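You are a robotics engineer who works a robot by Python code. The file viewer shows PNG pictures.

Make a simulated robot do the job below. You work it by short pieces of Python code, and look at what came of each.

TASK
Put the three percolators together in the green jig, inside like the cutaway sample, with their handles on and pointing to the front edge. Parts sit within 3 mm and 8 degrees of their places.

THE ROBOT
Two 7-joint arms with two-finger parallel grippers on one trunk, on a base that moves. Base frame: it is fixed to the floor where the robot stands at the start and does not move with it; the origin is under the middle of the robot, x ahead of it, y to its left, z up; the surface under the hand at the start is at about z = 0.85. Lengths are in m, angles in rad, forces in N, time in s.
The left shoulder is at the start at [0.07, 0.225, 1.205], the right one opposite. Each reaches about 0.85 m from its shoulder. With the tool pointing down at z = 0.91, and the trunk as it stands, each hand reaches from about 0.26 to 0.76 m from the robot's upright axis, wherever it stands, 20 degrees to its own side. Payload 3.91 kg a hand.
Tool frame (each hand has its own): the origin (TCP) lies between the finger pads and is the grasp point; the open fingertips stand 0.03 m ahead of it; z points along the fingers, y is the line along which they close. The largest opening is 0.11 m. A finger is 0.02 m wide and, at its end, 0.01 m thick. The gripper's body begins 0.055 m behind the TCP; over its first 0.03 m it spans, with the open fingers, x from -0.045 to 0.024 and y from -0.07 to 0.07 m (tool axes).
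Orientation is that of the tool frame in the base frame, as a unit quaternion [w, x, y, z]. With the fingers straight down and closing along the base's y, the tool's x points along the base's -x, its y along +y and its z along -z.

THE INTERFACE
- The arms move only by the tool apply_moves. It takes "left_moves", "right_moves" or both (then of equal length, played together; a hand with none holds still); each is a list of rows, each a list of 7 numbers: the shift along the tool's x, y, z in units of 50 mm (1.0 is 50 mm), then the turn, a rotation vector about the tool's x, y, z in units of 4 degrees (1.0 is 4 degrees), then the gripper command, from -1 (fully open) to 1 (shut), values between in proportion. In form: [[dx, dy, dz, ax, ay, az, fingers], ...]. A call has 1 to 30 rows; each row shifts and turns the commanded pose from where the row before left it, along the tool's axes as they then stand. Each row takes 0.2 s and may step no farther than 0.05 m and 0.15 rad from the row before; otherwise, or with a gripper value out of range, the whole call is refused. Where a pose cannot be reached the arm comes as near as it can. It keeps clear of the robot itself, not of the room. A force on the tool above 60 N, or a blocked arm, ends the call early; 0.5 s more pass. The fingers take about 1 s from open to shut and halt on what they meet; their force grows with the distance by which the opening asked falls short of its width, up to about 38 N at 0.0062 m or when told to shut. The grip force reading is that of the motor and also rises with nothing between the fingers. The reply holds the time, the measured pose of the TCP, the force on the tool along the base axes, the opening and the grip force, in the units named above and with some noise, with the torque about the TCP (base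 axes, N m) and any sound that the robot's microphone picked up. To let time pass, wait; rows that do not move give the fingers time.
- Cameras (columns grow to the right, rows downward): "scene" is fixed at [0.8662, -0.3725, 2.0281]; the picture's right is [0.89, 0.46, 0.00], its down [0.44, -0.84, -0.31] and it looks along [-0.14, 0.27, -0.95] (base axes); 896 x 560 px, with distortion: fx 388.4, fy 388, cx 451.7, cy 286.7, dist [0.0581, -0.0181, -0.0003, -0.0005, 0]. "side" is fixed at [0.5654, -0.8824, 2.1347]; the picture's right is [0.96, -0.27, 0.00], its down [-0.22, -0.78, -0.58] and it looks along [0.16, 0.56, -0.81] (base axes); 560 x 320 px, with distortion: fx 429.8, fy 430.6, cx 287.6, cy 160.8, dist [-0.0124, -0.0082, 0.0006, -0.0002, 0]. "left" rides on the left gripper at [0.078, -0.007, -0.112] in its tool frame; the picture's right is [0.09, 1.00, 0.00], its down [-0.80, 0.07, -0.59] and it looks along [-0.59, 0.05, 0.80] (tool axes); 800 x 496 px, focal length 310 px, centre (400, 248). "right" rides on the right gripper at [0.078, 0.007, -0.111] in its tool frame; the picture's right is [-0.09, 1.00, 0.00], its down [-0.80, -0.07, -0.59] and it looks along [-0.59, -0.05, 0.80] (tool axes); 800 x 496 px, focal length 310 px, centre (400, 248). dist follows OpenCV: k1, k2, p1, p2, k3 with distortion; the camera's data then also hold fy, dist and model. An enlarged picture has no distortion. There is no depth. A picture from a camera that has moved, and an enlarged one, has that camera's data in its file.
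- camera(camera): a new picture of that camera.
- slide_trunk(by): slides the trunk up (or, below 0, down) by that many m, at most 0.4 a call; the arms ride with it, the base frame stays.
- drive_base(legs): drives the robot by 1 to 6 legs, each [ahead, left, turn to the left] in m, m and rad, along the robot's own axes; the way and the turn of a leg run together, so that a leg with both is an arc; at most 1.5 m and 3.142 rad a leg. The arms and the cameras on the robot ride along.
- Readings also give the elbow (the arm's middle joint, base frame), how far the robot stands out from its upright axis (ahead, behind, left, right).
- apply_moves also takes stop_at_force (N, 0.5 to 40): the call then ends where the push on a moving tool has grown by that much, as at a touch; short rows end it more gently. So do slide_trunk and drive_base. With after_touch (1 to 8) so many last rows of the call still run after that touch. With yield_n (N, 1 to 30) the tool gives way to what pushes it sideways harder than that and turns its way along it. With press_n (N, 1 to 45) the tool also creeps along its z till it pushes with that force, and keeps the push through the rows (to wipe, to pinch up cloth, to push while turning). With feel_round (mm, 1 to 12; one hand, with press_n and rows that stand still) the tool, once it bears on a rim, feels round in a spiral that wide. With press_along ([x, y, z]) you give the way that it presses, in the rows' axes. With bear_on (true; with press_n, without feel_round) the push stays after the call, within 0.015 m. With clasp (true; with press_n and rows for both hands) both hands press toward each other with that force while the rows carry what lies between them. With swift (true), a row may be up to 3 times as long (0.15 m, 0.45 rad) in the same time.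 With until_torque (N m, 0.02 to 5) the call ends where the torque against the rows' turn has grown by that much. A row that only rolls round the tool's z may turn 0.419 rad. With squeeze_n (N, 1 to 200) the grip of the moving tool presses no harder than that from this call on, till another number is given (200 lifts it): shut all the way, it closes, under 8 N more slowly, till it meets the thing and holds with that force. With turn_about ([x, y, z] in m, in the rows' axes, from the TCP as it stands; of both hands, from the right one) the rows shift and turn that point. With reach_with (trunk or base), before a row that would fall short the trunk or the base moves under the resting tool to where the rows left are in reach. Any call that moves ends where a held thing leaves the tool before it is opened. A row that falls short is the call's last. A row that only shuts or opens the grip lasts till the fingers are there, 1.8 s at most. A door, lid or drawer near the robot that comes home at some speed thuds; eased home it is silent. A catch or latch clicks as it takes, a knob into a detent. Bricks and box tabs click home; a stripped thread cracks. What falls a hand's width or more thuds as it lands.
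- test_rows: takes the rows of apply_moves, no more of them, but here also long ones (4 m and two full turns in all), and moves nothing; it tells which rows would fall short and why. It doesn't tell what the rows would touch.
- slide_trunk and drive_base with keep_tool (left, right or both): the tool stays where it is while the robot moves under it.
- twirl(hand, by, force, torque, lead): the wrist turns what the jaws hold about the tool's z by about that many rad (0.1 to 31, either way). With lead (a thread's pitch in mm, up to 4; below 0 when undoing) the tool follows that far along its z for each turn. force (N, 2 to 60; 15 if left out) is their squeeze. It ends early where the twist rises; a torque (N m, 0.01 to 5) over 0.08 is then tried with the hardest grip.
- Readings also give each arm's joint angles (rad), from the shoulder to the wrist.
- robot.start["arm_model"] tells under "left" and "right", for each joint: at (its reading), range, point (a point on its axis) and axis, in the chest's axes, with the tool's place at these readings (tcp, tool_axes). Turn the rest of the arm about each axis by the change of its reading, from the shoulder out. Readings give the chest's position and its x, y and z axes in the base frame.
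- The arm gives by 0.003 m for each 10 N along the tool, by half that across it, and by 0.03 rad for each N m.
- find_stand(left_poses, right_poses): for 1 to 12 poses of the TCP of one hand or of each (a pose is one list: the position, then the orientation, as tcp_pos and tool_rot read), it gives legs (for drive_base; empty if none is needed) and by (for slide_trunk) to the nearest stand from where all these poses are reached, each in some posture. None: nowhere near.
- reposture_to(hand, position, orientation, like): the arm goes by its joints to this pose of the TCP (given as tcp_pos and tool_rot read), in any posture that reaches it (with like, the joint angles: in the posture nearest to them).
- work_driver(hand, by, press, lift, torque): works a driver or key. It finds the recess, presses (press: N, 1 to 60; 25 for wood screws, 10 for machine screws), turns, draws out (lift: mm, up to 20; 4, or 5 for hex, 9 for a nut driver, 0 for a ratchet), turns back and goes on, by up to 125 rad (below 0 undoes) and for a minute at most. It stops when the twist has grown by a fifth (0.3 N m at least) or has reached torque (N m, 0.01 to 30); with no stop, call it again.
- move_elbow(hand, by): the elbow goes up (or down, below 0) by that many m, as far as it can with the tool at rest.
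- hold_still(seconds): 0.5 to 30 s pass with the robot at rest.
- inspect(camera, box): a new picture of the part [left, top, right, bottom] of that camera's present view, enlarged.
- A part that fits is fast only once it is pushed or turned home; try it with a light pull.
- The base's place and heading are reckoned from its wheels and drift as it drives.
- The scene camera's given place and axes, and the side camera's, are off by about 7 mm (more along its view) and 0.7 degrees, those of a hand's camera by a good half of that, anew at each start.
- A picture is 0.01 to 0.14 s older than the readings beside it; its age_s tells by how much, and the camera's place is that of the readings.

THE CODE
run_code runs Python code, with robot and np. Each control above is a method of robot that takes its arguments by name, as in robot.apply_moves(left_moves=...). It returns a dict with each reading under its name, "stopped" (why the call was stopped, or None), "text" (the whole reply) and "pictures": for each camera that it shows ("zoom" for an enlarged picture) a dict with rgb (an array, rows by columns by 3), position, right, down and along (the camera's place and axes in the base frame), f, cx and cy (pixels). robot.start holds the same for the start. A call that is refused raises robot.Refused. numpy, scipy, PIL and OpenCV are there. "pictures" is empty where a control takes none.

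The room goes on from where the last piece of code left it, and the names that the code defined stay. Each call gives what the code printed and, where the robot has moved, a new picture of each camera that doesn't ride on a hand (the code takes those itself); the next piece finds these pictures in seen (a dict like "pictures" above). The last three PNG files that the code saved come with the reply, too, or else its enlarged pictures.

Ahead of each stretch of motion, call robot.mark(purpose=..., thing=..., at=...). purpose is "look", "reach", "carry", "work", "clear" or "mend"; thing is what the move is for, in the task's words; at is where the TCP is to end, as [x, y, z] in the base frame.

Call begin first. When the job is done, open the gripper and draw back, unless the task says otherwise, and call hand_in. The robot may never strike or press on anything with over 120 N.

Request:
begin()

```text
The code runs in /workdir/runs/start0.
clock: 0.0
left_tcp_pos: [0.5186, 0.2726, 1.1996]
left_tool_rot: [0.0, 0.0, 1.0, -0.001]
left_ft_force: [-0.8, 0.1, 0.0]
left_moment: [-0.01, -0.02, 0.02]
left_finger_gap: 0.11
left_grasp_force: 0.0
left_joint angles: [2.623, 0.438, -2.515, 1.415, -1.463, 0.935, 2.135]
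left_elbow: [0.2248, 0.3416, 1.4357]
right_tcp_pos: [0.4227, -0.1345, 1.204]
right_tool_rot: [0.0, 0.0, 1.0, -0.001]
right_ft_force: [0.2, -0.2, -0.1]
right_moment: [0.03, -0.01, -0.02]
right_finger_gap: 0.11
right_grasp_force: 0.0
right_joint angles: [2.66, 0.471, -2.096, 1.798, -1.463, 0.918, 2.684]
right_elbow: [0.2052, -0.3447, 1.4435]
trunk travel left (down, up): [-0.7, 0.24]
robot x, y, heading: [0.0003, 0.0004, -0.002]
stands out: [0.569, 0.265, 0.421, 0.419]
chest position: [0.0045, 0.0008, 1.206]
chest axes: [[1.0, 0.0, -0.0038], [0.0, 1.0, -0.0004], [0.0038, 0.0004, 1.0]]
at 0 s; pictures: scene, side
```

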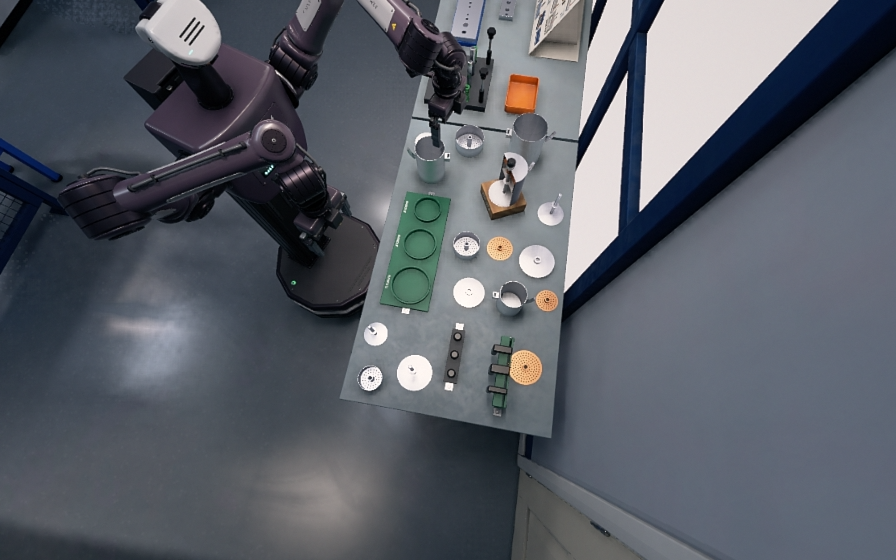

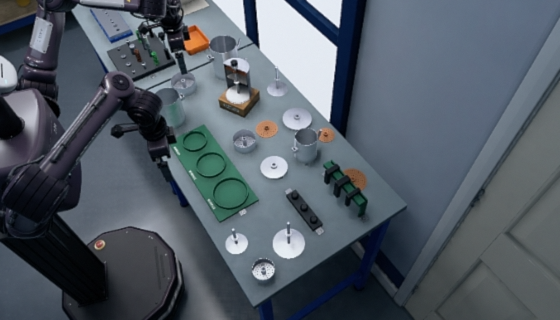

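```python
import numpy as np
from PIL import Image
print(robot.start.keys())
print(robot.start['arm_model'])
for k,p in robot.start['pictures'].items():
    print(k,{a:b for a,b in p.items() if a!='rgb'})
def save(p,name,scale=1):
    im=Image.fromarray(np.asarray(p['rgb']).astype(np.uint8))
    if scale!=1: im=im.resize((int(im.width*scale),int(im.height*scale)),Image.LANCZOS)
    im.save(name)
Z={}
for n,b in dict(a=[390,90,600,240],b=[370,190,580,330],c=[335,300,565,440]).items():
    r=robot.inspect(camera='scene',box=b); p=r['pictures']['zoom']; Z[n]=p
    print({a:b for a,b in p.items() if a!='rgb'},p['rgb'].shape)
    save(p,f'z_{n}.png')
```

```text
dict_keys(['stopped', 'text', 'clock', 'left_tcp_pos', 'left_tool_rot', 'left_ft_force', 'left_moment', 'left_finger_gap', 'left_grasp_force', 'left_joint angles', 'left_elbow', 'right_tcp_pos', 'right_tool_rot', 'right_ft_force', 'right_moment', 'right_finger_gap', 'right_grasp_force', 'right_joint angles', 'right_elbow', 'trunk travel left (down, up)', 'robot x, y, heading', 'stands out', 'chest position', 'chest axes', 'pictures', 'arm_model'])
{'left': {'at': [2.62271, 0.43878, -2.51572, 1.41511, -1.46224, 0.9348, 2.13489], 'range': [[-1.15192, 2.96706], [-0.40143, 2.56563], [-2.56563, 2.56563], [0.03491, 2.51327], [-1.46608, 1.46608], [-2.00713, 2.00713], [-3.00197, 3.00197]], 'point': [[0.0654, 0.1546, 0.0005], [0.0654, 0.2246, 0.0005], [0.1055, 0.2628, 0.0714], [0.2157, 0.3413, 0.2333], [0.4748, 0.2208, 0.2327], [0.5073, 0.2718, 0.1884], [0.5077, 0.2718, 0.1334]], 'axis': [[0.0, -1.0, -0.0004], [-0.8703, -0.0002, 0.4926], [-0.4459, -0.4245, -0.788], [0.3402, 0.7339, -0.5879], [-0.3122, -0.5016, -0.8068], [-0.8449, 0.5348, -0.0056], [-0.0069, -0.0004, 1.0]], 'slides': [False, False, False, False, False, False,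 False], 'tcp': [0.5086, 0.2719, -0.0016], 'tool_axes': [[-1.0, 0.0003, -0.0069], [0.0003, 1.0, 0.0004], [0.0069, 0.0004, -1.0]]}, 'right': {'at': [2.65988, 0.47054, -2.09544, 1.79786, -1.46189, 0.91735, 2.68467], 'range': [[-1.15192, 2.96706], [-0.40143, 2.56563], [-2.56563, 2.56563], [0.03491, 2.51327], [-1.46608, 1.46608], [-2.00713, 2.00713], [-3.00197, 3.00197]], 'point': [[0.0654, -0.1554, 0.0004], [0.0654, -0.2254, 0.0004], [0.1023, -0.2663, 0.0716], [0.2009, -0.3461, 0.2401], [0.359, -0.1082, 0.2382], [0.4127, -0.1345, 0.1929], [0.4131, -0.1345, 0.1379]], 'axis': [[0.0, -1.0, -0.0004], [0.8879, 0.0002, -0.4599], [0.4099, -0.4537, 0.7913], [-0.664, 0.4463, 0.5999], [0.5402, -0.2685, 0.7976], [0.4418, 0.8971, 0.0027], [0.0065, -0.0001, -1.0]], 'slides': [False, False, False, False, False, False, False], 'tcp': [0.414, -0.1346, 0.0029], 'tool_axes': [[-1.0, 0.0007, -0.0065], [0.0007, 1.0, -0.0001], [0.0065, -0.0001, -1.0]]}}
scene {'position': array([ 0.8662, -0.3725,  2.0281]), 'right': array([0.8861, 0.4634, 0.    ]), 'down': array([ 0.4409, -0.8432, -0.3077]), 'along': array([-0.1426,  0.2726, -0.9515]), 'f': 388.4, 'cx': 451.7, 'cy': 286.7, 'fy': 388.0, 'dist': array([ 0.0581, -0.0181, -0.0003, -0.0005,  0.    ]), 'model': 'radial', 'age_s': 0.041}
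right {'position': array([ 0.3438, -0.1262,  1.3169]), 'right': array([ 0.0891,  0.9961, -0.0026]), 'down': array([ 0.8008, -0.0701,  0.5948]), 'along': array([ 0.5923, -0.055 , -0.8039]), 'f': 309.9, 'cx': 400.0, 'cy': 248.0, 'age_s': 0.029}
left {'position': array([0.4392, 0.264 , 1.31  ]), 'right': array([-0.0873,  0.9961, -0.0011]), 'down': array([0.8013, 0.0708, 0.5941]), 'along': array([ 0.5918,  0.051 , -0.8044]), 'f': 309.9, 'cx': 400.0, 'cy': 248.0, 'age_s': 0.043}
side {'position': array([ 0.5654, -0.8824,  2.1347]), 'right': array([ 0.9636, -0.2674,  0.    ]), 'down': array([-0.2172, -0.7829, -0.583 ]), 'along': array([ 0.1559,  0.5618, -0.8125]), 'f': 429.8, 'cx': 287.6, 'cy': 160.8, 'fy': 430.6, 'dist': array([-0.0124, -0.0082,  0.0006, -0.0002,  0.    ]), 'model': 'radial', 'age_s': 0.042}
{'position': array([ 0.8662, -0.3725,  2.0281]), 'right': array([0.8861, 0.4634, 0.    ]), 'down': array([ 0.4409, -0.8432, -0.3077]), 'along': array([-0.1426,  0.2726, -0.9515]), 'f': 1479.7, 'cx': 284.9, 'cy': 739.5, 'age_s': 0.041} (563, 896, 3)
{'position': array([ 0.8662, -0.3725,  2.0281]), 'right': array([0.8861, 0.4634, 0.    ]), 'down': array([ 0.4409, -0.8432, -0.3077]), 'along': array([-0.1426,  0.2726, -0.9515]), 'f': 1565.4, 'cx': 354.9, 'cy': 388.4, 'age_s': 0.041} (563, 896, 3)
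{'position': array([ 0.8662, -0.3725,  2.0281]), 'right': array([0.8861, 0.4634, 0.    ]), 'down': array([ 0.4409, -0.8432, -0.3077]), 'along': array([-0.1426,  0.2726, -0.9515]), 'f': 1520.7, 'cx': 454.1, 'cy': -42.4, 'age_s': 0.041} (563, 896, 3)
at 0 s; pictures: z_a.png, z_b.png, z_c.png
```

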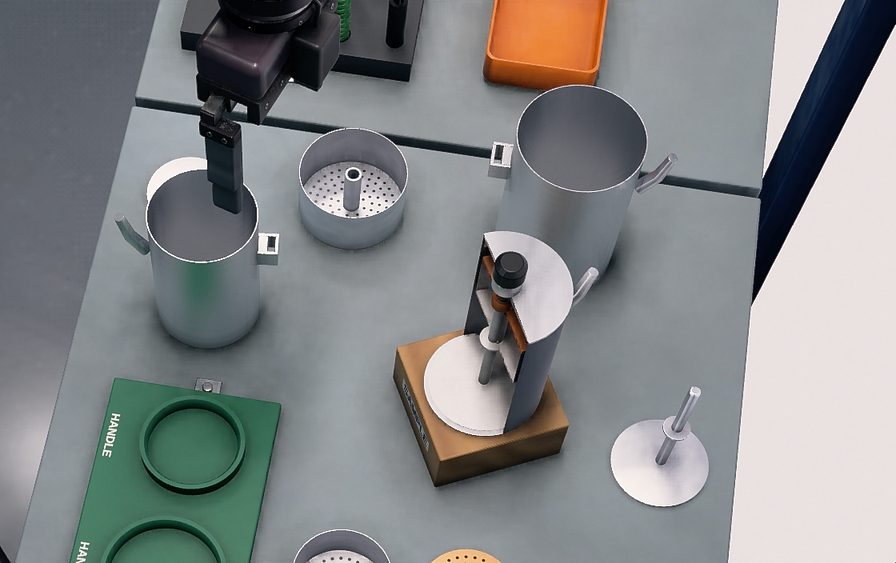

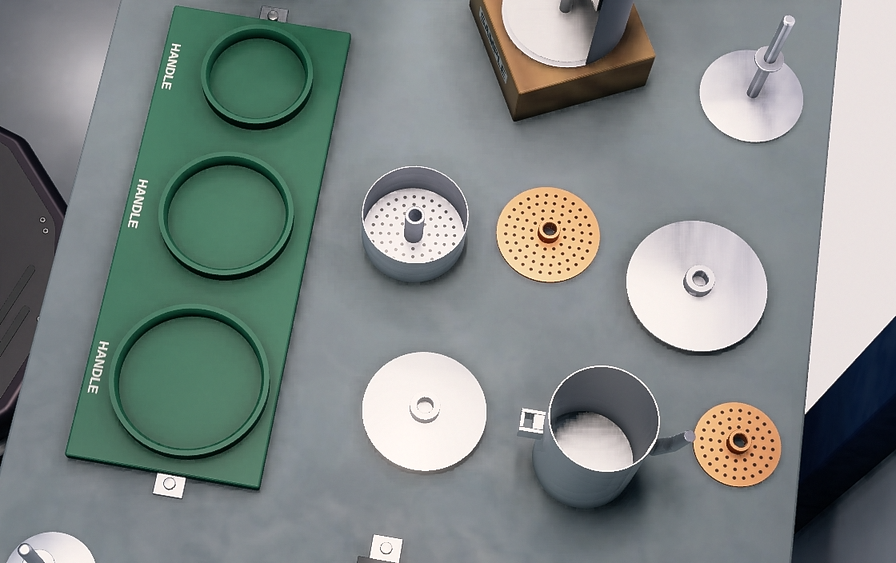

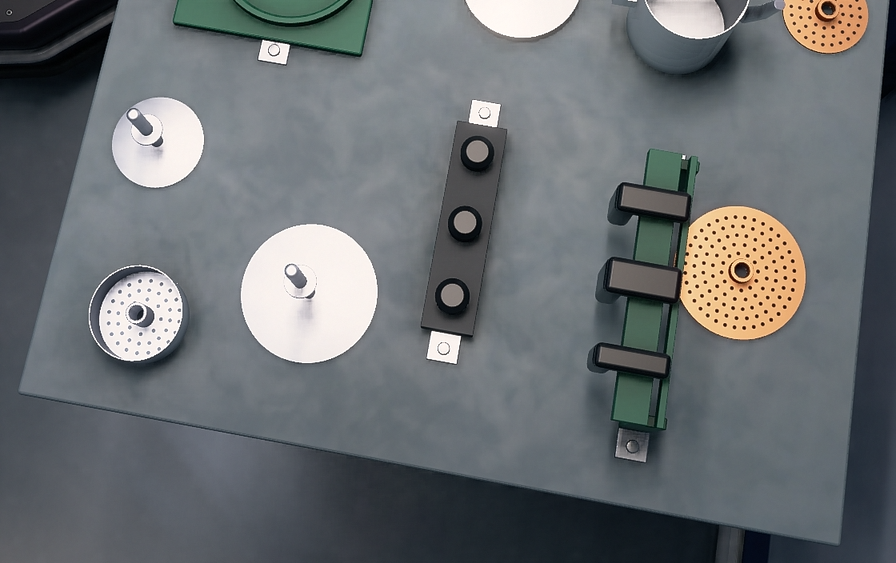

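```python
S0=robot.start['pictures']
save(S0['left'],'l.png',1.5); save(S0['right'],'r.png',1.5)
r=robot.inspect(camera='scene',box=[470,140,545,230]); Z['cut']=r['pictures']['zoom']; save(Z['cut'],'cut.png')
```

```text
at 0 s; pictures: l.png, r.png, cut.png
```

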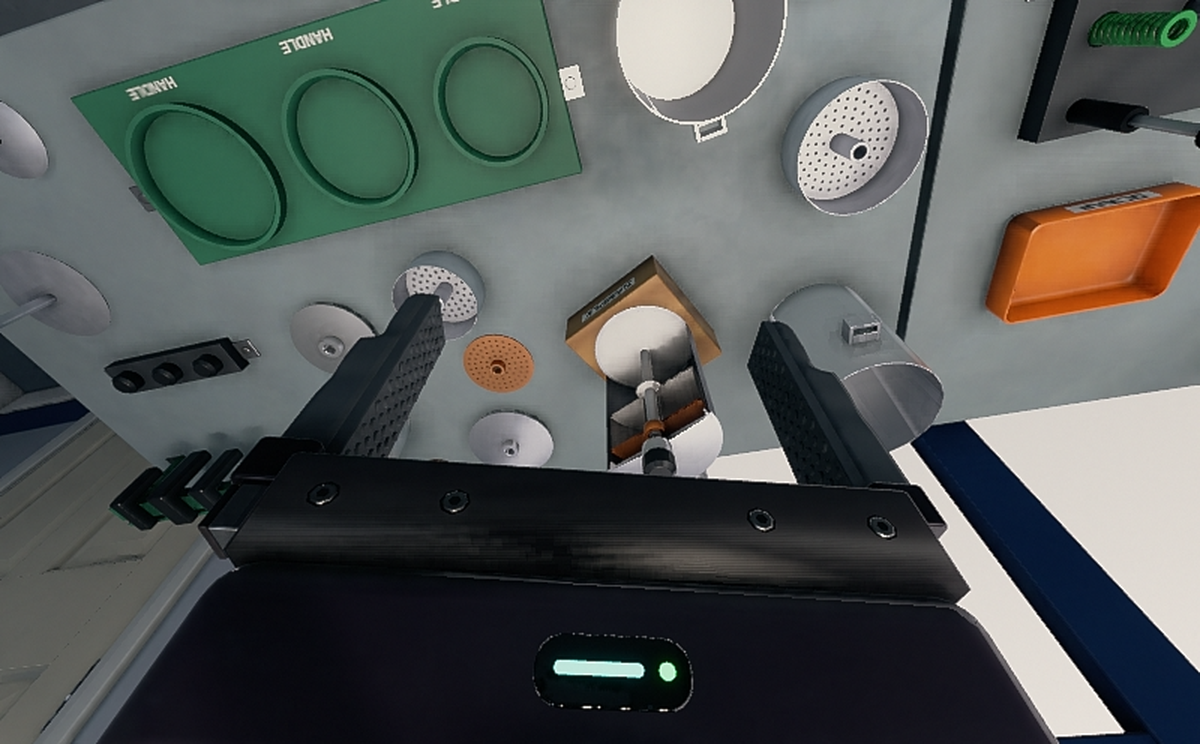

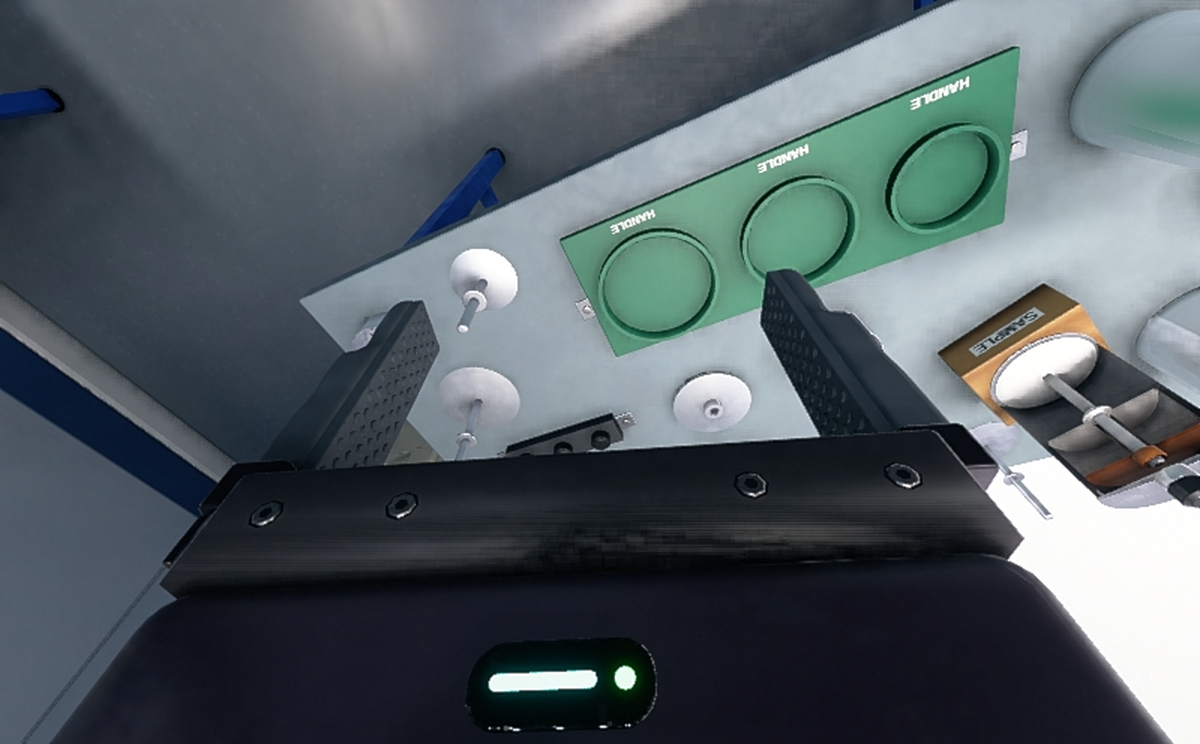

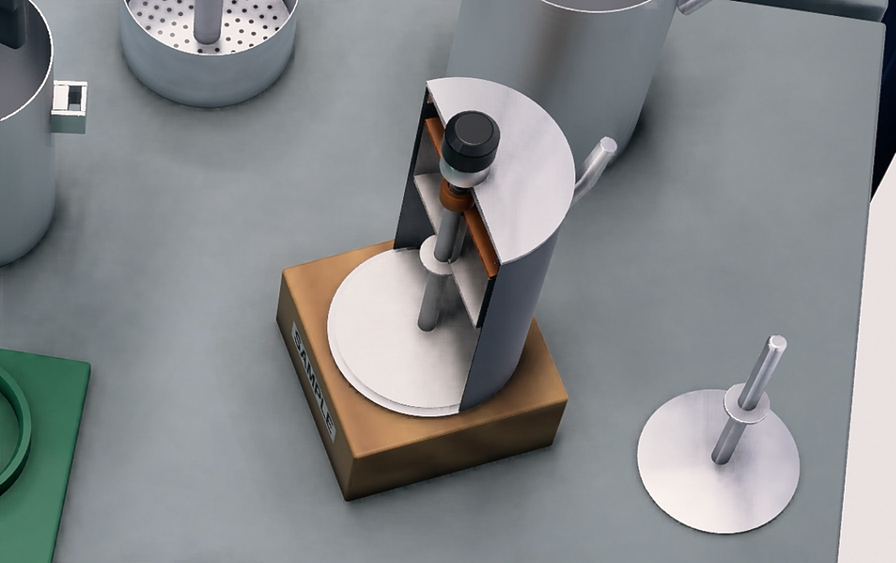

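```python
def insp(cam,box,name=None,scale=1):
    r=robot.inspect(camera=cam,box=box); p=r['pictures']['zoom']
    if name: Z[name]=p; save(p,name+'.png',scale)
    return p
insp('left',[360,165,520,325],'lcut'); insp('right',[615,180,800,350],'rcut'); insp('side',[200,40,290,125],'scut')
```

```text
at 0 s; pictures: lcut.png, rcut.png, scut.png
```

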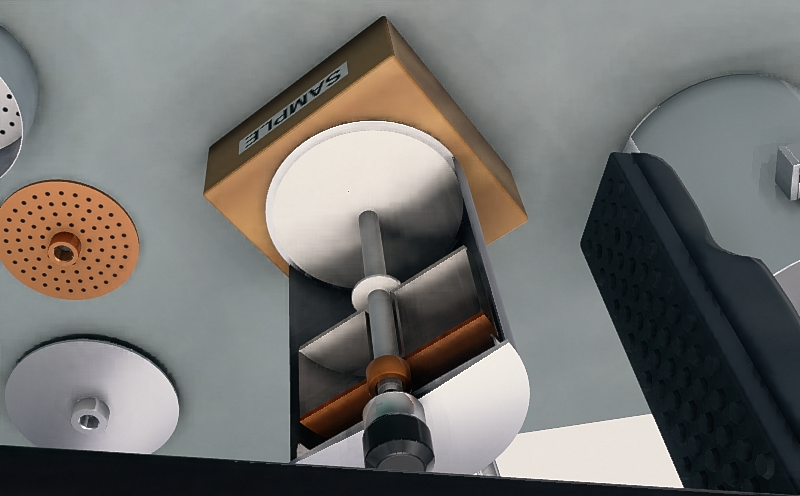

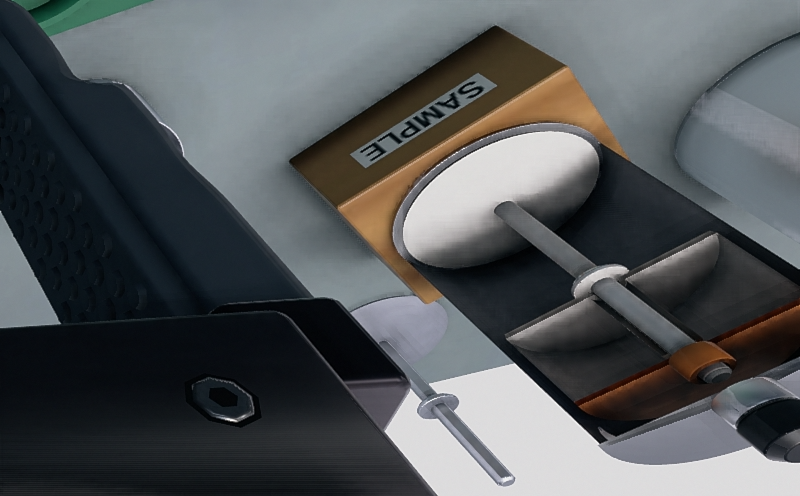

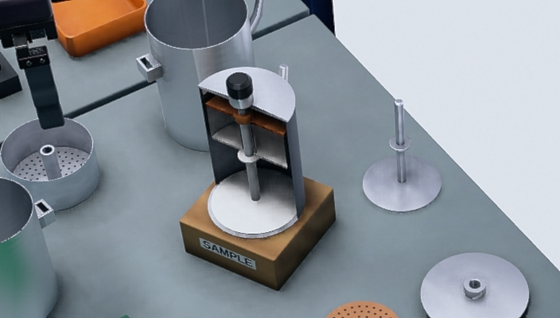

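```python
insp('side',[305,145,385,225],'sh',1.6); insp('side',[270,175,340,245],'sk',1.6); insp('scene',[470,325,555,420],'ch')
```

```text
at 0 s; pictures: sh.png, sk.png, ch.png
```

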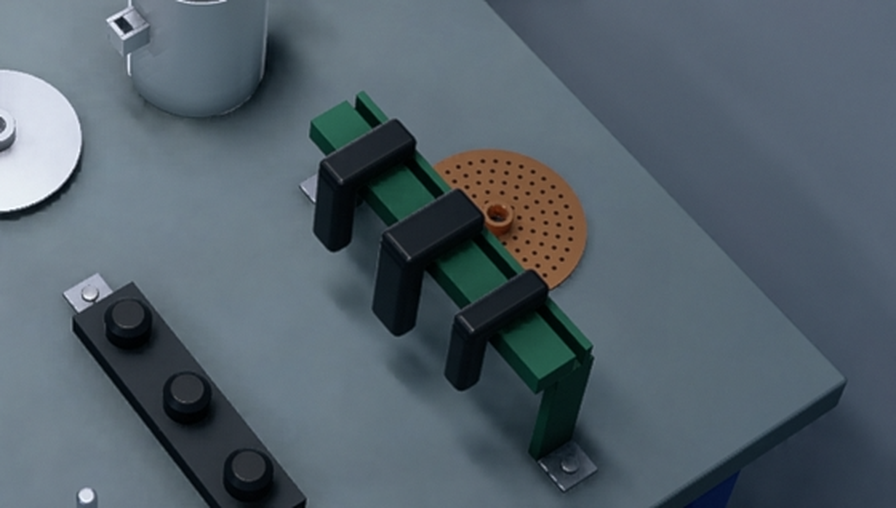

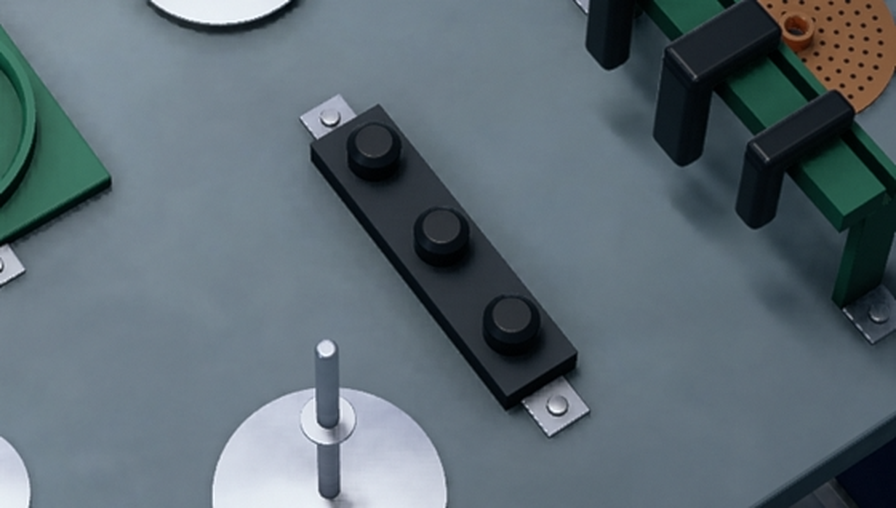

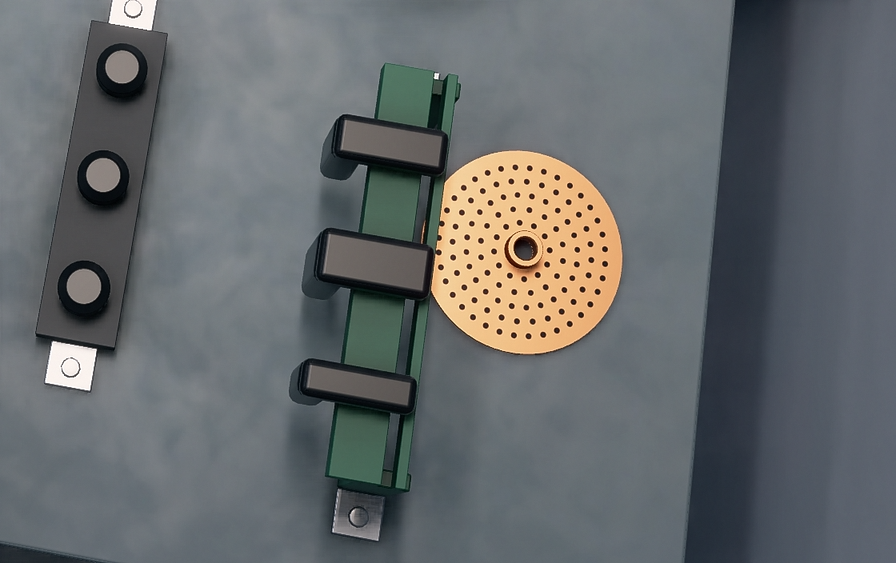

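```python
insp('left',[60,280,180,365],'lh'); insp('left',[60,205,185,280],'lk'); insp('left',[395,0,555,110],'lp')
```

```text
at 0 s; pictures: lh.png, lk.png, lp.png
```

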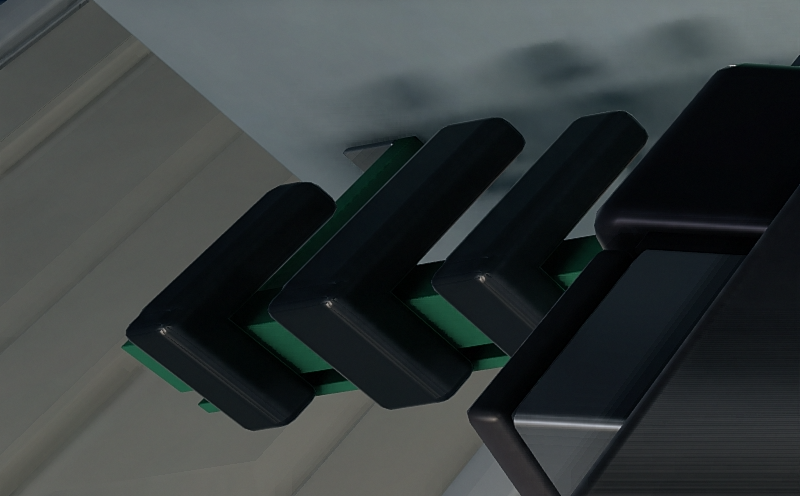

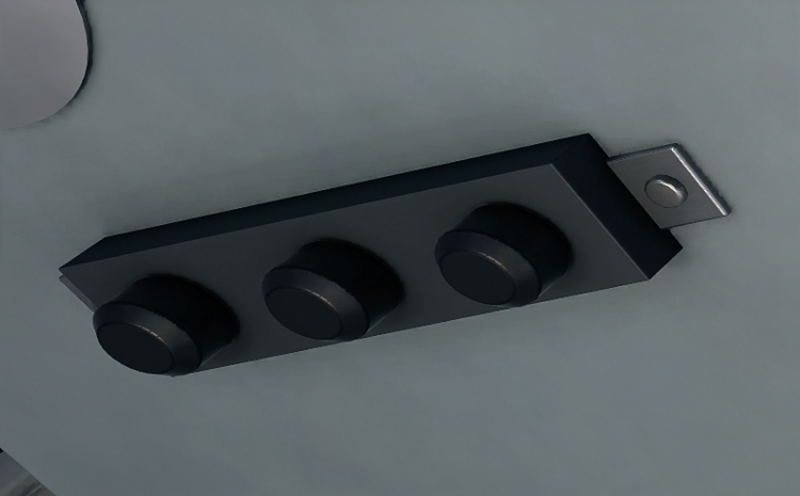

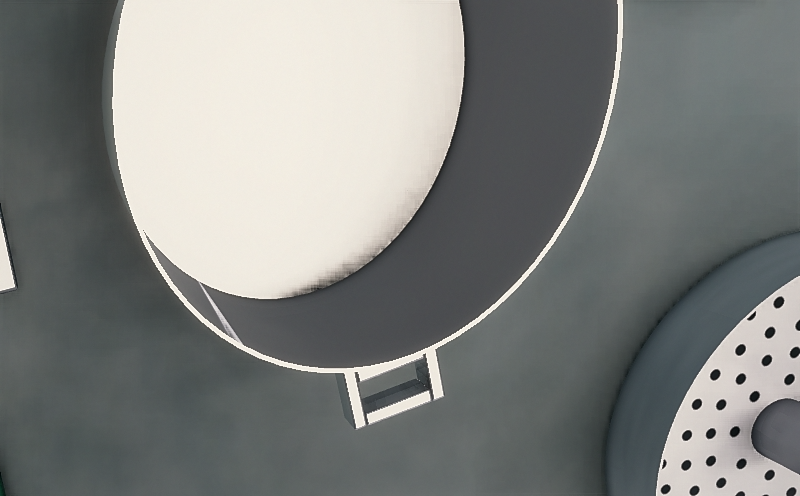

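```python
import cv2
from scipy.spatial.transform import Rotation as Rot
from scipy.optimize import least_squares
def Rm(p): return np.array([p['right'],p['down'],p['along']],float)
def ray(p,uv):
    uv=np.atleast_2d(np.array(uv,float))
    if 'dist' in p and p.get('dist') is not None:
        K=np.array([[p['f'],0,p['cx']],[0,p.get('fy',p['f']),p['cy']],[0,0,1]])
        n=cv2.undistortPoints(uv.reshape(-1,1,2),K,np.array(p['dist'],float)).reshape(-1,2)
    else: n=(uv-[p['cx'],p['cy']])/p['f']
    d=np.c_[n,np.ones(len(n))]@Rm(p)
    return d/np.linalg.norm(d,axis=1)[:,None]
def onz(p,uv,z):
    d=ray(p,uv); o=np.array(p['position']); t=(z-o[2])/d[:,2]
    return np.squeeze(o+d*t[:,None])
def proj(p,X):
    X=np.atleast_2d(X); c=(X-np.array(p['position']))@Rm(p).T
    x=c[:,0]/c[:,2]; y=c[:,1]/c[:,2]
    if 'dist' in p and p.get('dist') is not None:
        k1,k2,p1,p2,k3=p['dist']; r2=x*x+y*y; f=1+k1*r2+k2*r2**2+k3*r2**3
        x,y=x*f+2*p1*x*y+p2*(r2+2*x*x), y*f+p1*(r2+2*y*y)+2*p2*x*y
    return np.squeeze(np.c_[p['cx']+p['f']*x,p['cy']+p.get('fy',p['f'])*y])
def tri(obs):
    A=np.zeros((3,3));b=np.zeros(3)
    for p,uv in obs:
        d=ray(p,uv)[0];M=np.eye(3)-np.outer(d,d);A+=M;b+=M@np.array(p['position'])
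    X=np.linalg.solve(A,b)
    return X,[np.round(proj(p,X)-uv,1) for p,uv in obs]
np.set_printoptions(precision=4,suppress=True,linewidth=160)
a,b,c=Z['a'],Z['b'],Z['c']
for n,p,uv,z in [('jig c1',b,(176,6),.858),('jig c2',b,(351,33),.858),('jig c3',b,(259,488),.858),('jig c4',b,(66,455),.858),
 ('ringS',b,(257,74),.868),('ringM',b,(226,214),.868),('ringL',b,(190,379),.868),('tab c1',c,(19,393),.85),('tab c2',c,(840,544),.85),('tab c3',a,(132,108),.85),('tab c4',a,(760,198),.85),
 ('basketM',b,(414,238),.85),('sprM',b,(548,235),.85),('lidL',b,(697,286),.86),('lidM',b,(424,411),.86),('potS',b,(590,455),.85),('sprS',b,(738,444),.85),('stemM',b,(751,96),.85),
 ('stemS',c,(158,142),.85),('basketS',c,(142,318),.85),('stemL',c,(309,293),.85),('k1',c,(477,152),.88),('k2',c,(465,223),.88),('k3',c,(452,296),.88),('sprL',c,(740,273),.85),('potM',a,(207,300),.85),('basketL',a,(352,203),.85),('potL',a,(560,235),.85),('lidS',a,(188,195),.86)]:
    print(n,onz(p,uv,z))
```

```text
jig c1 [0.3968 0.1958 0.858 ]
jig c2 [0.5412 0.2418 0.858 ]
jig c3 [ 0.6628 -0.1429  0.858 ]
jig c4 [ 0.5176 -0.1891  0.858 ]
ringS [0.4925 0.166  0.868 ]
ringM [0.5314 0.0428 0.868 ]
ringL [ 0.5747 -0.0929  0.868 ]
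tab c1 [ 0.5604 -0.4874  0.85  ]
tab c2 [ 1.1439 -0.3009  0.85  ]
tab c3 [0.2596 0.4672 0.85  ]
tab c4 [0.8389 0.6526 0.85  ]
basketM [0.6726 0.1017 0.85  ]
sprM [0.7684 0.1548 0.85  ]
lidL [0.894  0.1656 0.86  ]
lidM [ 0.7475 -0.0293  0.86  ]
potS [0.8775 0.0016 0.85  ]
sprS [0.9763 0.0633 0.85  ]
stemM [0.8652 0.3488 0.85  ]
stemS [ 0.5544 -0.277   0.85  ]
basketS [ 0.6132 -0.3982  0.85  ]
stemL [ 0.7161 -0.3235  0.85  ]
k1 [ 0.7817 -0.1734  0.88  ]
k2 [ 0.7985 -0.2254  0.88  ]
k3 [ 0.8147 -0.2776  0.88  ]
sprL [ 1.0001 -0.158   0.85  ]
potM [0.4276 0.3105 0.85  ]
basketL [0.4983 0.4681 0.85  ]
potL [0.6878 0.5268 0.85  ]
lidS [0.3606 0.3974 0.86  ]
at 0 s; pictures: none, as the robot has not moved
```

```python
insp('side',[0,60,330,320],'srob',1.6); insp('scene',[100,0,430,330],'crob'); insp('scene',[430,0,600,125],'cnb')
```

```text
at 0 s; pictures: srob.png, crob.png, cnb.png
```

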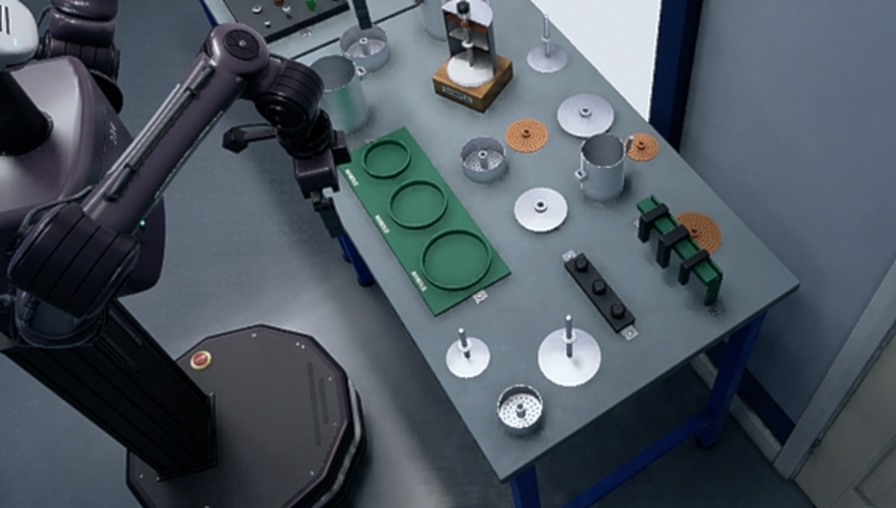

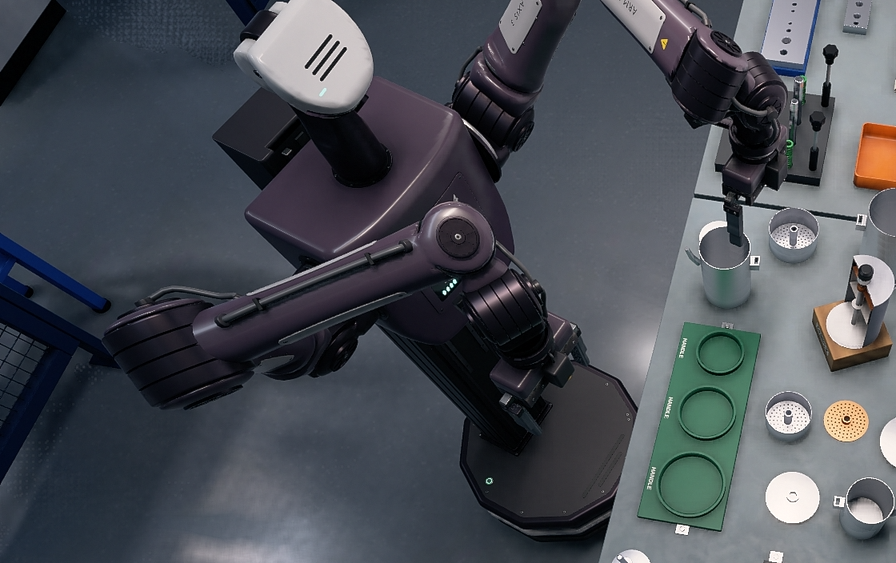

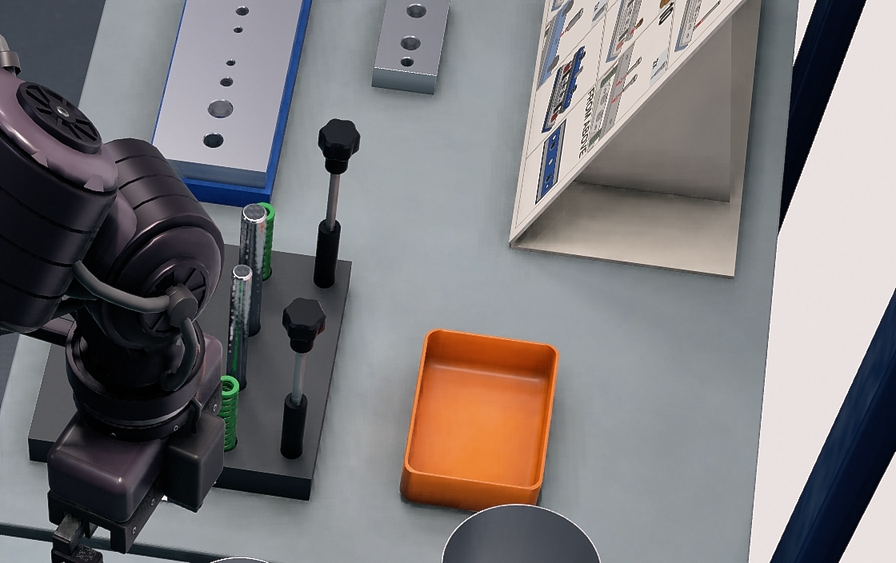

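```python
for i in range(4):
    r=robot.camera(camera='right'); p=r['pictures']['right']
    print(p['position'],p['along'],p['right'],r.get('right_tcp_pos'),r.get('right_tool_rot'),r.get('clock'))
print(r.keys()); print(r['text'])
print(repr(p['position'][0]),repr(p['along'][0]))
AM=robot.start['arm_model']
def fk(h,q,full=False):
    m=AM[h]; R=np.eye(3); t=np.zeros(3); pts=[];axs=[]
    for i in range(7):
        ax=np.array(m['axis'][i]);ax=ax/np.linalg.norm(ax);pt=np.array(m['point'][i])
        pts.append(R@pt+t);axs.append(R@ax)
        Ri=Rot.from_rotvec(ax*(q[i]-m['at'][i])).as_matrix()
        t=R@(pt-Ri@pt)+t; R=R@Ri
    P=R@np.array(m['tcp'])+t; O=R@np.array(m['tool_axes']).T
    return (P,O,np.array(pts),np.array(axs)) if full else (P,O)
print(fk('right',AM['right']['at']))
def ik(h,P,O,q0):
    lo,hi=np.array(AM[h]['range']).T
    def f(q):
        p,o=fk(h,q); return np.r_[p-P,0.3*Rot.from_matrix(o@O.T).as_rotvec(),0.002*(q-q0)]
    s=least_squares(f,np.clip(q0,lo+.02,hi-.02),bounds=(lo+.01,hi-.01))
    return s.x,np.linalg.norm(s.fun[:6])
def Rdown(yaw): return Rot.from_euler('z',yaw).as_matrix()@np.diag([-1.,1,-1])
q0=np.array(AM['right']['at'])
for dz in [-0.35,-0.3,-0.25,-0.2]:
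    out=[]
    for x in np.arange(0.62,0.8,0.01):
        q,e=ik('right',np.array([x,-0.225,dz]),Rdown(0),q0)
        if e<0.001: out.append(round(x,2))
    print(dz,out[-1:] )
```

```text
[ 0.3438 -0.1262  1.3169] [ 0.5923 -0.055  -0.8039] [ 0.0891  0.9961 -0.0026] None None None
[ 0.3438 -0.1262  1.3169] [ 0.5923 -0.055  -0.8039] [ 0.0891  0.9961 -0.0026] None None None
[ 0.3438 -0.1262  1.3169] [ 0.5923 -0.055  -0.8039] [ 0.0891  0.9961 -0.0026] None None None
[ 0.3438 -0.1262  1.3169] [ 0.5923 -0.055  -0.8039] [ 0.0891  0.9961 -0.0026] None None None
dict_keys(['stopped', 'text', 'taken', 'pictures'])
taken
np.float64(0.3438) np.float64(0.5923)
(array([ 0.414 , -0.1346,  0.0029]), array([[-1.    ,  0.0007,  0.0065],
       [ 0.0007,  1.    , -0.0001],
       [-0.0065, -0.0001, -1.    ]]))
-0.35 [np.float64(0.67)]
-0.3 [np.float64(0.67)]
-0.25 [np.float64(0.67)]
-0.2 [np.float64(0.66)]
at 0 s; pictures: none, as the robot has not moved
```

```python
import time
rng=np.random.default_rng(0)
def ikm(h,P,O,n=6,q0=None):
    lo,hi=np.array(AM[h]['range']).T; best=None
    for k in range(n):
        s=q0 if (k==0 and q0 is not None) else rng.uniform(lo,hi)
        def f(q):
            p,o=fk(h,q); return np.r_[p-P,0.3*Rot.from_matrix(o@O.T).as_rotvec()]
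        r=least_squares(f,np.clip(s,lo+.02,hi-.02),bounds=(lo+.01,hi-.01),max_nfev=60)
        e=np.linalg.norm(r.fun)
        if best is None or e<best[1]: best=(r.x,e)
        if e<1e-4: break
    return best
t=time.time()
for dz in [-0.33,-0.25,-0.19]:
    for x in [0.68,0.70,0.72,0.74,0.76]:
        q,e=ikm('right',np.array([x,-0.225,dz]),Rdown(0),4,q0)
        print(dz,x,round(e,4),q.round(2))
print(time.time()-t)
for x in [0.68,0.70,0.72,0.74,0.76]:
    print(x,robot.find_stand(right_poses=[[x,-0.225,0.875,0,0,1,0]])['text'])
```

```text
-0.33 0.68 0.0063 [ 1.54  0.01 -2.56  0.33 -1.06  0.89  2.17]
-0.33 0.7 0.021 [ 1.54  0.01 -2.56  0.32 -1.02  0.88  2.19]
-0.33 0.72 0.0071 [ 1.29 -0.   -0.    0.12 -0.   -1.4   0.  ]
-0.33 0.74 0.0237 [ 1.29 -0.   -0.    0.12 -0.   -1.38  0.  ]
-0.33 0.76 0.0404 [ 1.3  -0.   -0.    0.12 -0.   -1.35  0.  ]
-0.25 0.68 0.0043 [ 1.    0.01 -0.12  0.87  0.36 -1.87 -0.29]
-0.25 0.7 0.0196 [ 1.69  0.02 -2.56  0.38 -1.16  0.93  2.1 ]
-0.25 0.72 0.0 [ 1.41  0.04 -0.01  0.12 -0.34 -1.53  0.3 ]
-0.25 0.74 0.0136 [ 1.41 -0.   -0.    0.12 -0.   -1.51  0.  ]
-0.25 0.76 0.0633 [ 1.67  0.02 -2.56  0.33 -1.03  0.91  2.18]
-0.19 0.68 0.0103 [ 1.82  0.02 -2.56  0.45 -1.31  0.98  2.01]
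-0.19 0.7 0.0 [ 1.2  -0.    0.08  0.67 -0.25 -1.88  0.21]
-0.19 0.72 0.0383 [ 1.8   0.02 -2.56  0.41 -1.21  0.96  2.07]
-0.19 0.74 0.0113 [ 1.5  -0.   -0.    0.12 -0.   -1.61  0.  ]
-0.19 0.76 0.0668 [ 1.77  0.02 -2.56  0.37 -1.12  0.94  2.13]
11.270875215530396
0.68 legs: [[0.15, 0.0, 0.0]]
by: 0.0
0.7 legs: [[0.15, 0.0, 0.0]]
by: 0.0
0.72 legs: [[0.15, 0.0, 0.0]]
by: 0.0
0.74 legs: [[0.15, 0.0, 0.0]]
by: -0.1
0.76 legs: [[0.225, 0.0, 0.0]]
by: 0.0
at 0 s; pictures: scene, side
```

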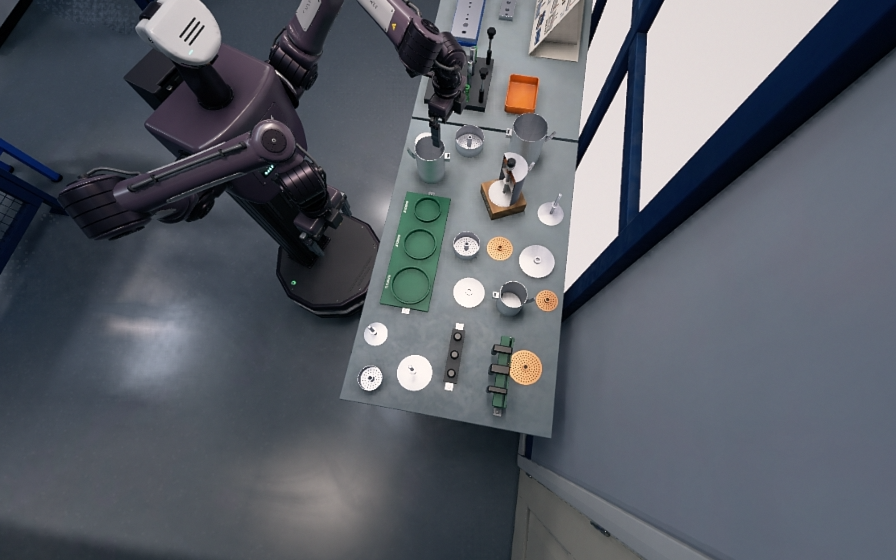

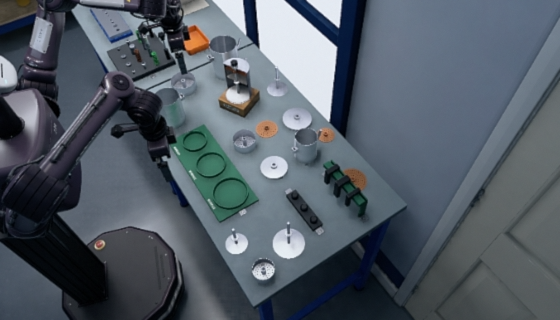

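```python
def gam(p,name,g=0.55,scale=1):
    im=(255*(p['rgb']/255.)**g).astype(np.uint8); q=dict(p,rgb=im); save(q,name,scale)
p=insp('side',[0,70,200,320]); Z['srob2']=p; gam(p,'a1.png',scale=2); print(p['rgb'].shape)
p=insp('scene',[190,60,390,320]); Z['crob2']=p; gam(p,'a2.png',scale=1.3)
```

```text
(318, 560, 3)
at 0 s; pictures: a1.png, a2.png
```

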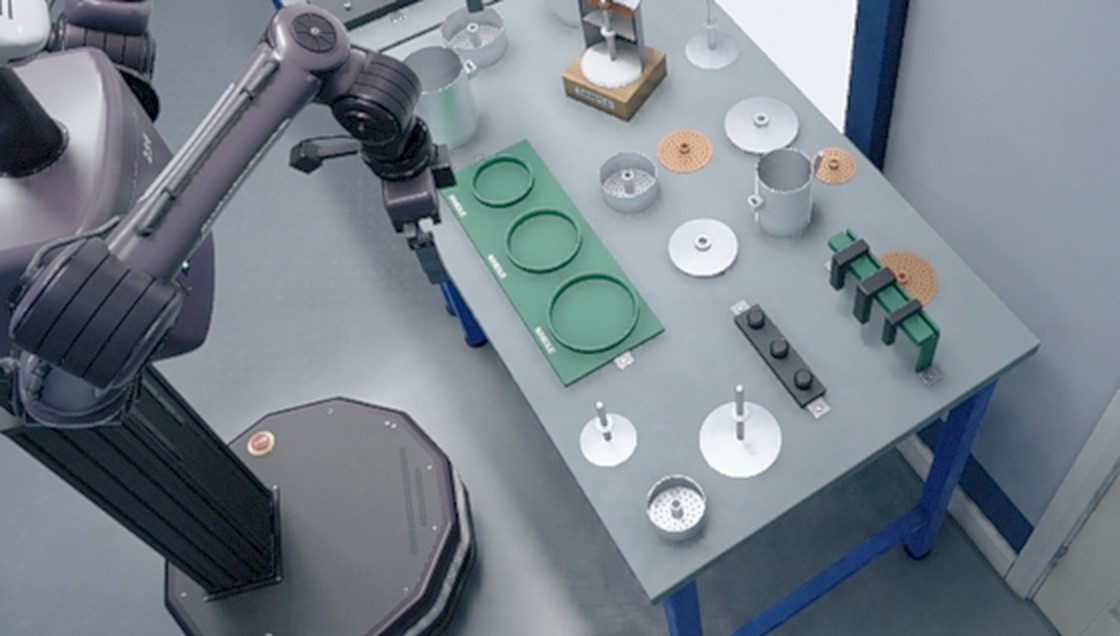

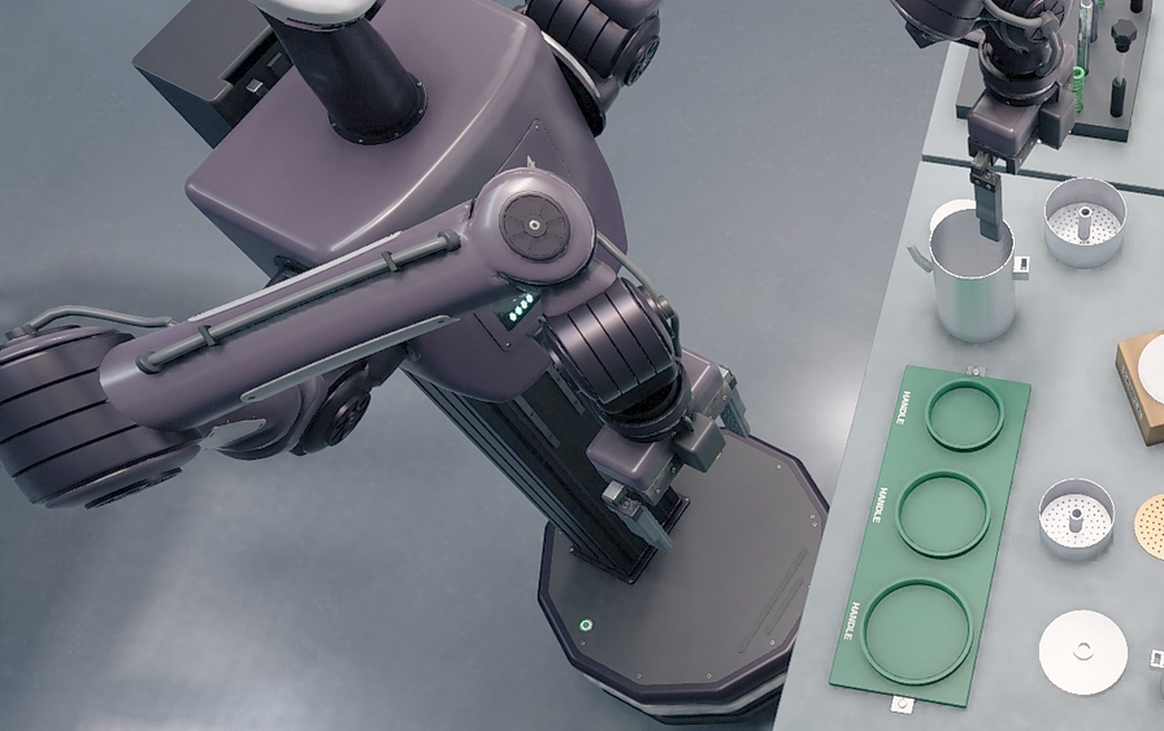

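```python
s2,c2=Z['srob2'],Z['crob2']
for n,uc,us in [('col FR',(633,583),(281,581)),('col FL',(690,500),(277,488)),('col RR',(572,551),(205,598)),('chest low FR',(505,400),(197,347))]:
    print(n,tri([(c2,np.array(uc)/1.3),(s2,np.array(us)/2)]))
# overlay candidate chest boxes
def draw(p,segs,name,scale=1.5,g=1.0,col=(255,0,0)):
    im=(255*(p['rgb']/255.)**g).astype(np.uint8); im=cv2.resize(im,None,fx=scale,fy=scale,interpolation=cv2.INTER_CUBIC)
    for s in segs:
        uv=(np.atleast_2d(proj(p,np.array(s)))+0.5)*scale-0.5
        cv2.polylines(im,[np.round(uv*16).astype(np.int32)],False,col,1,cv2.LINE_AA,4)
    Image.fromarray(im).save(name)
def box(x0,x1,y0,y1,z0,z1):
    S=[]
    for z in(z0,z1): S.append([[x0,y0,z],[x1,y0,z],[x1,y1,z],[x0,y1,z],[x0,y0,z]])
    for x in(x0,x1):
        for y in(y0,y1): S.append([[x,y,z0],[x,y,z1]])
    return S
B=box(-0.05,0.17,-0.12,0.12,0.98,1.33)
draw(s2,B,'a1.png',2,.55); draw(c2,B,'a2.png',1.3,.55)
```

```text
col FR (array([-0.0227, -0.1059,  0.3015]), [array([0.9, 1.8]), array([-1.1, -0.6])])
col FL (array([-0.0237,  0.066 ,  0.2997]), [array([0.6, 1.2]), array([-0.7, -0.4])])
col RR (array([-0.1414, -0.106 ,  0.3105]), [array([0.6, 1.2]), array([-0.7, -0.4])])
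chest low FR (array([ 0.1294, -0.1139,  1.0364]), [array([0.3, 0.7]), array([-0.3, -0.2])])
at 0 s; pictures: a1.png, a2.png
```

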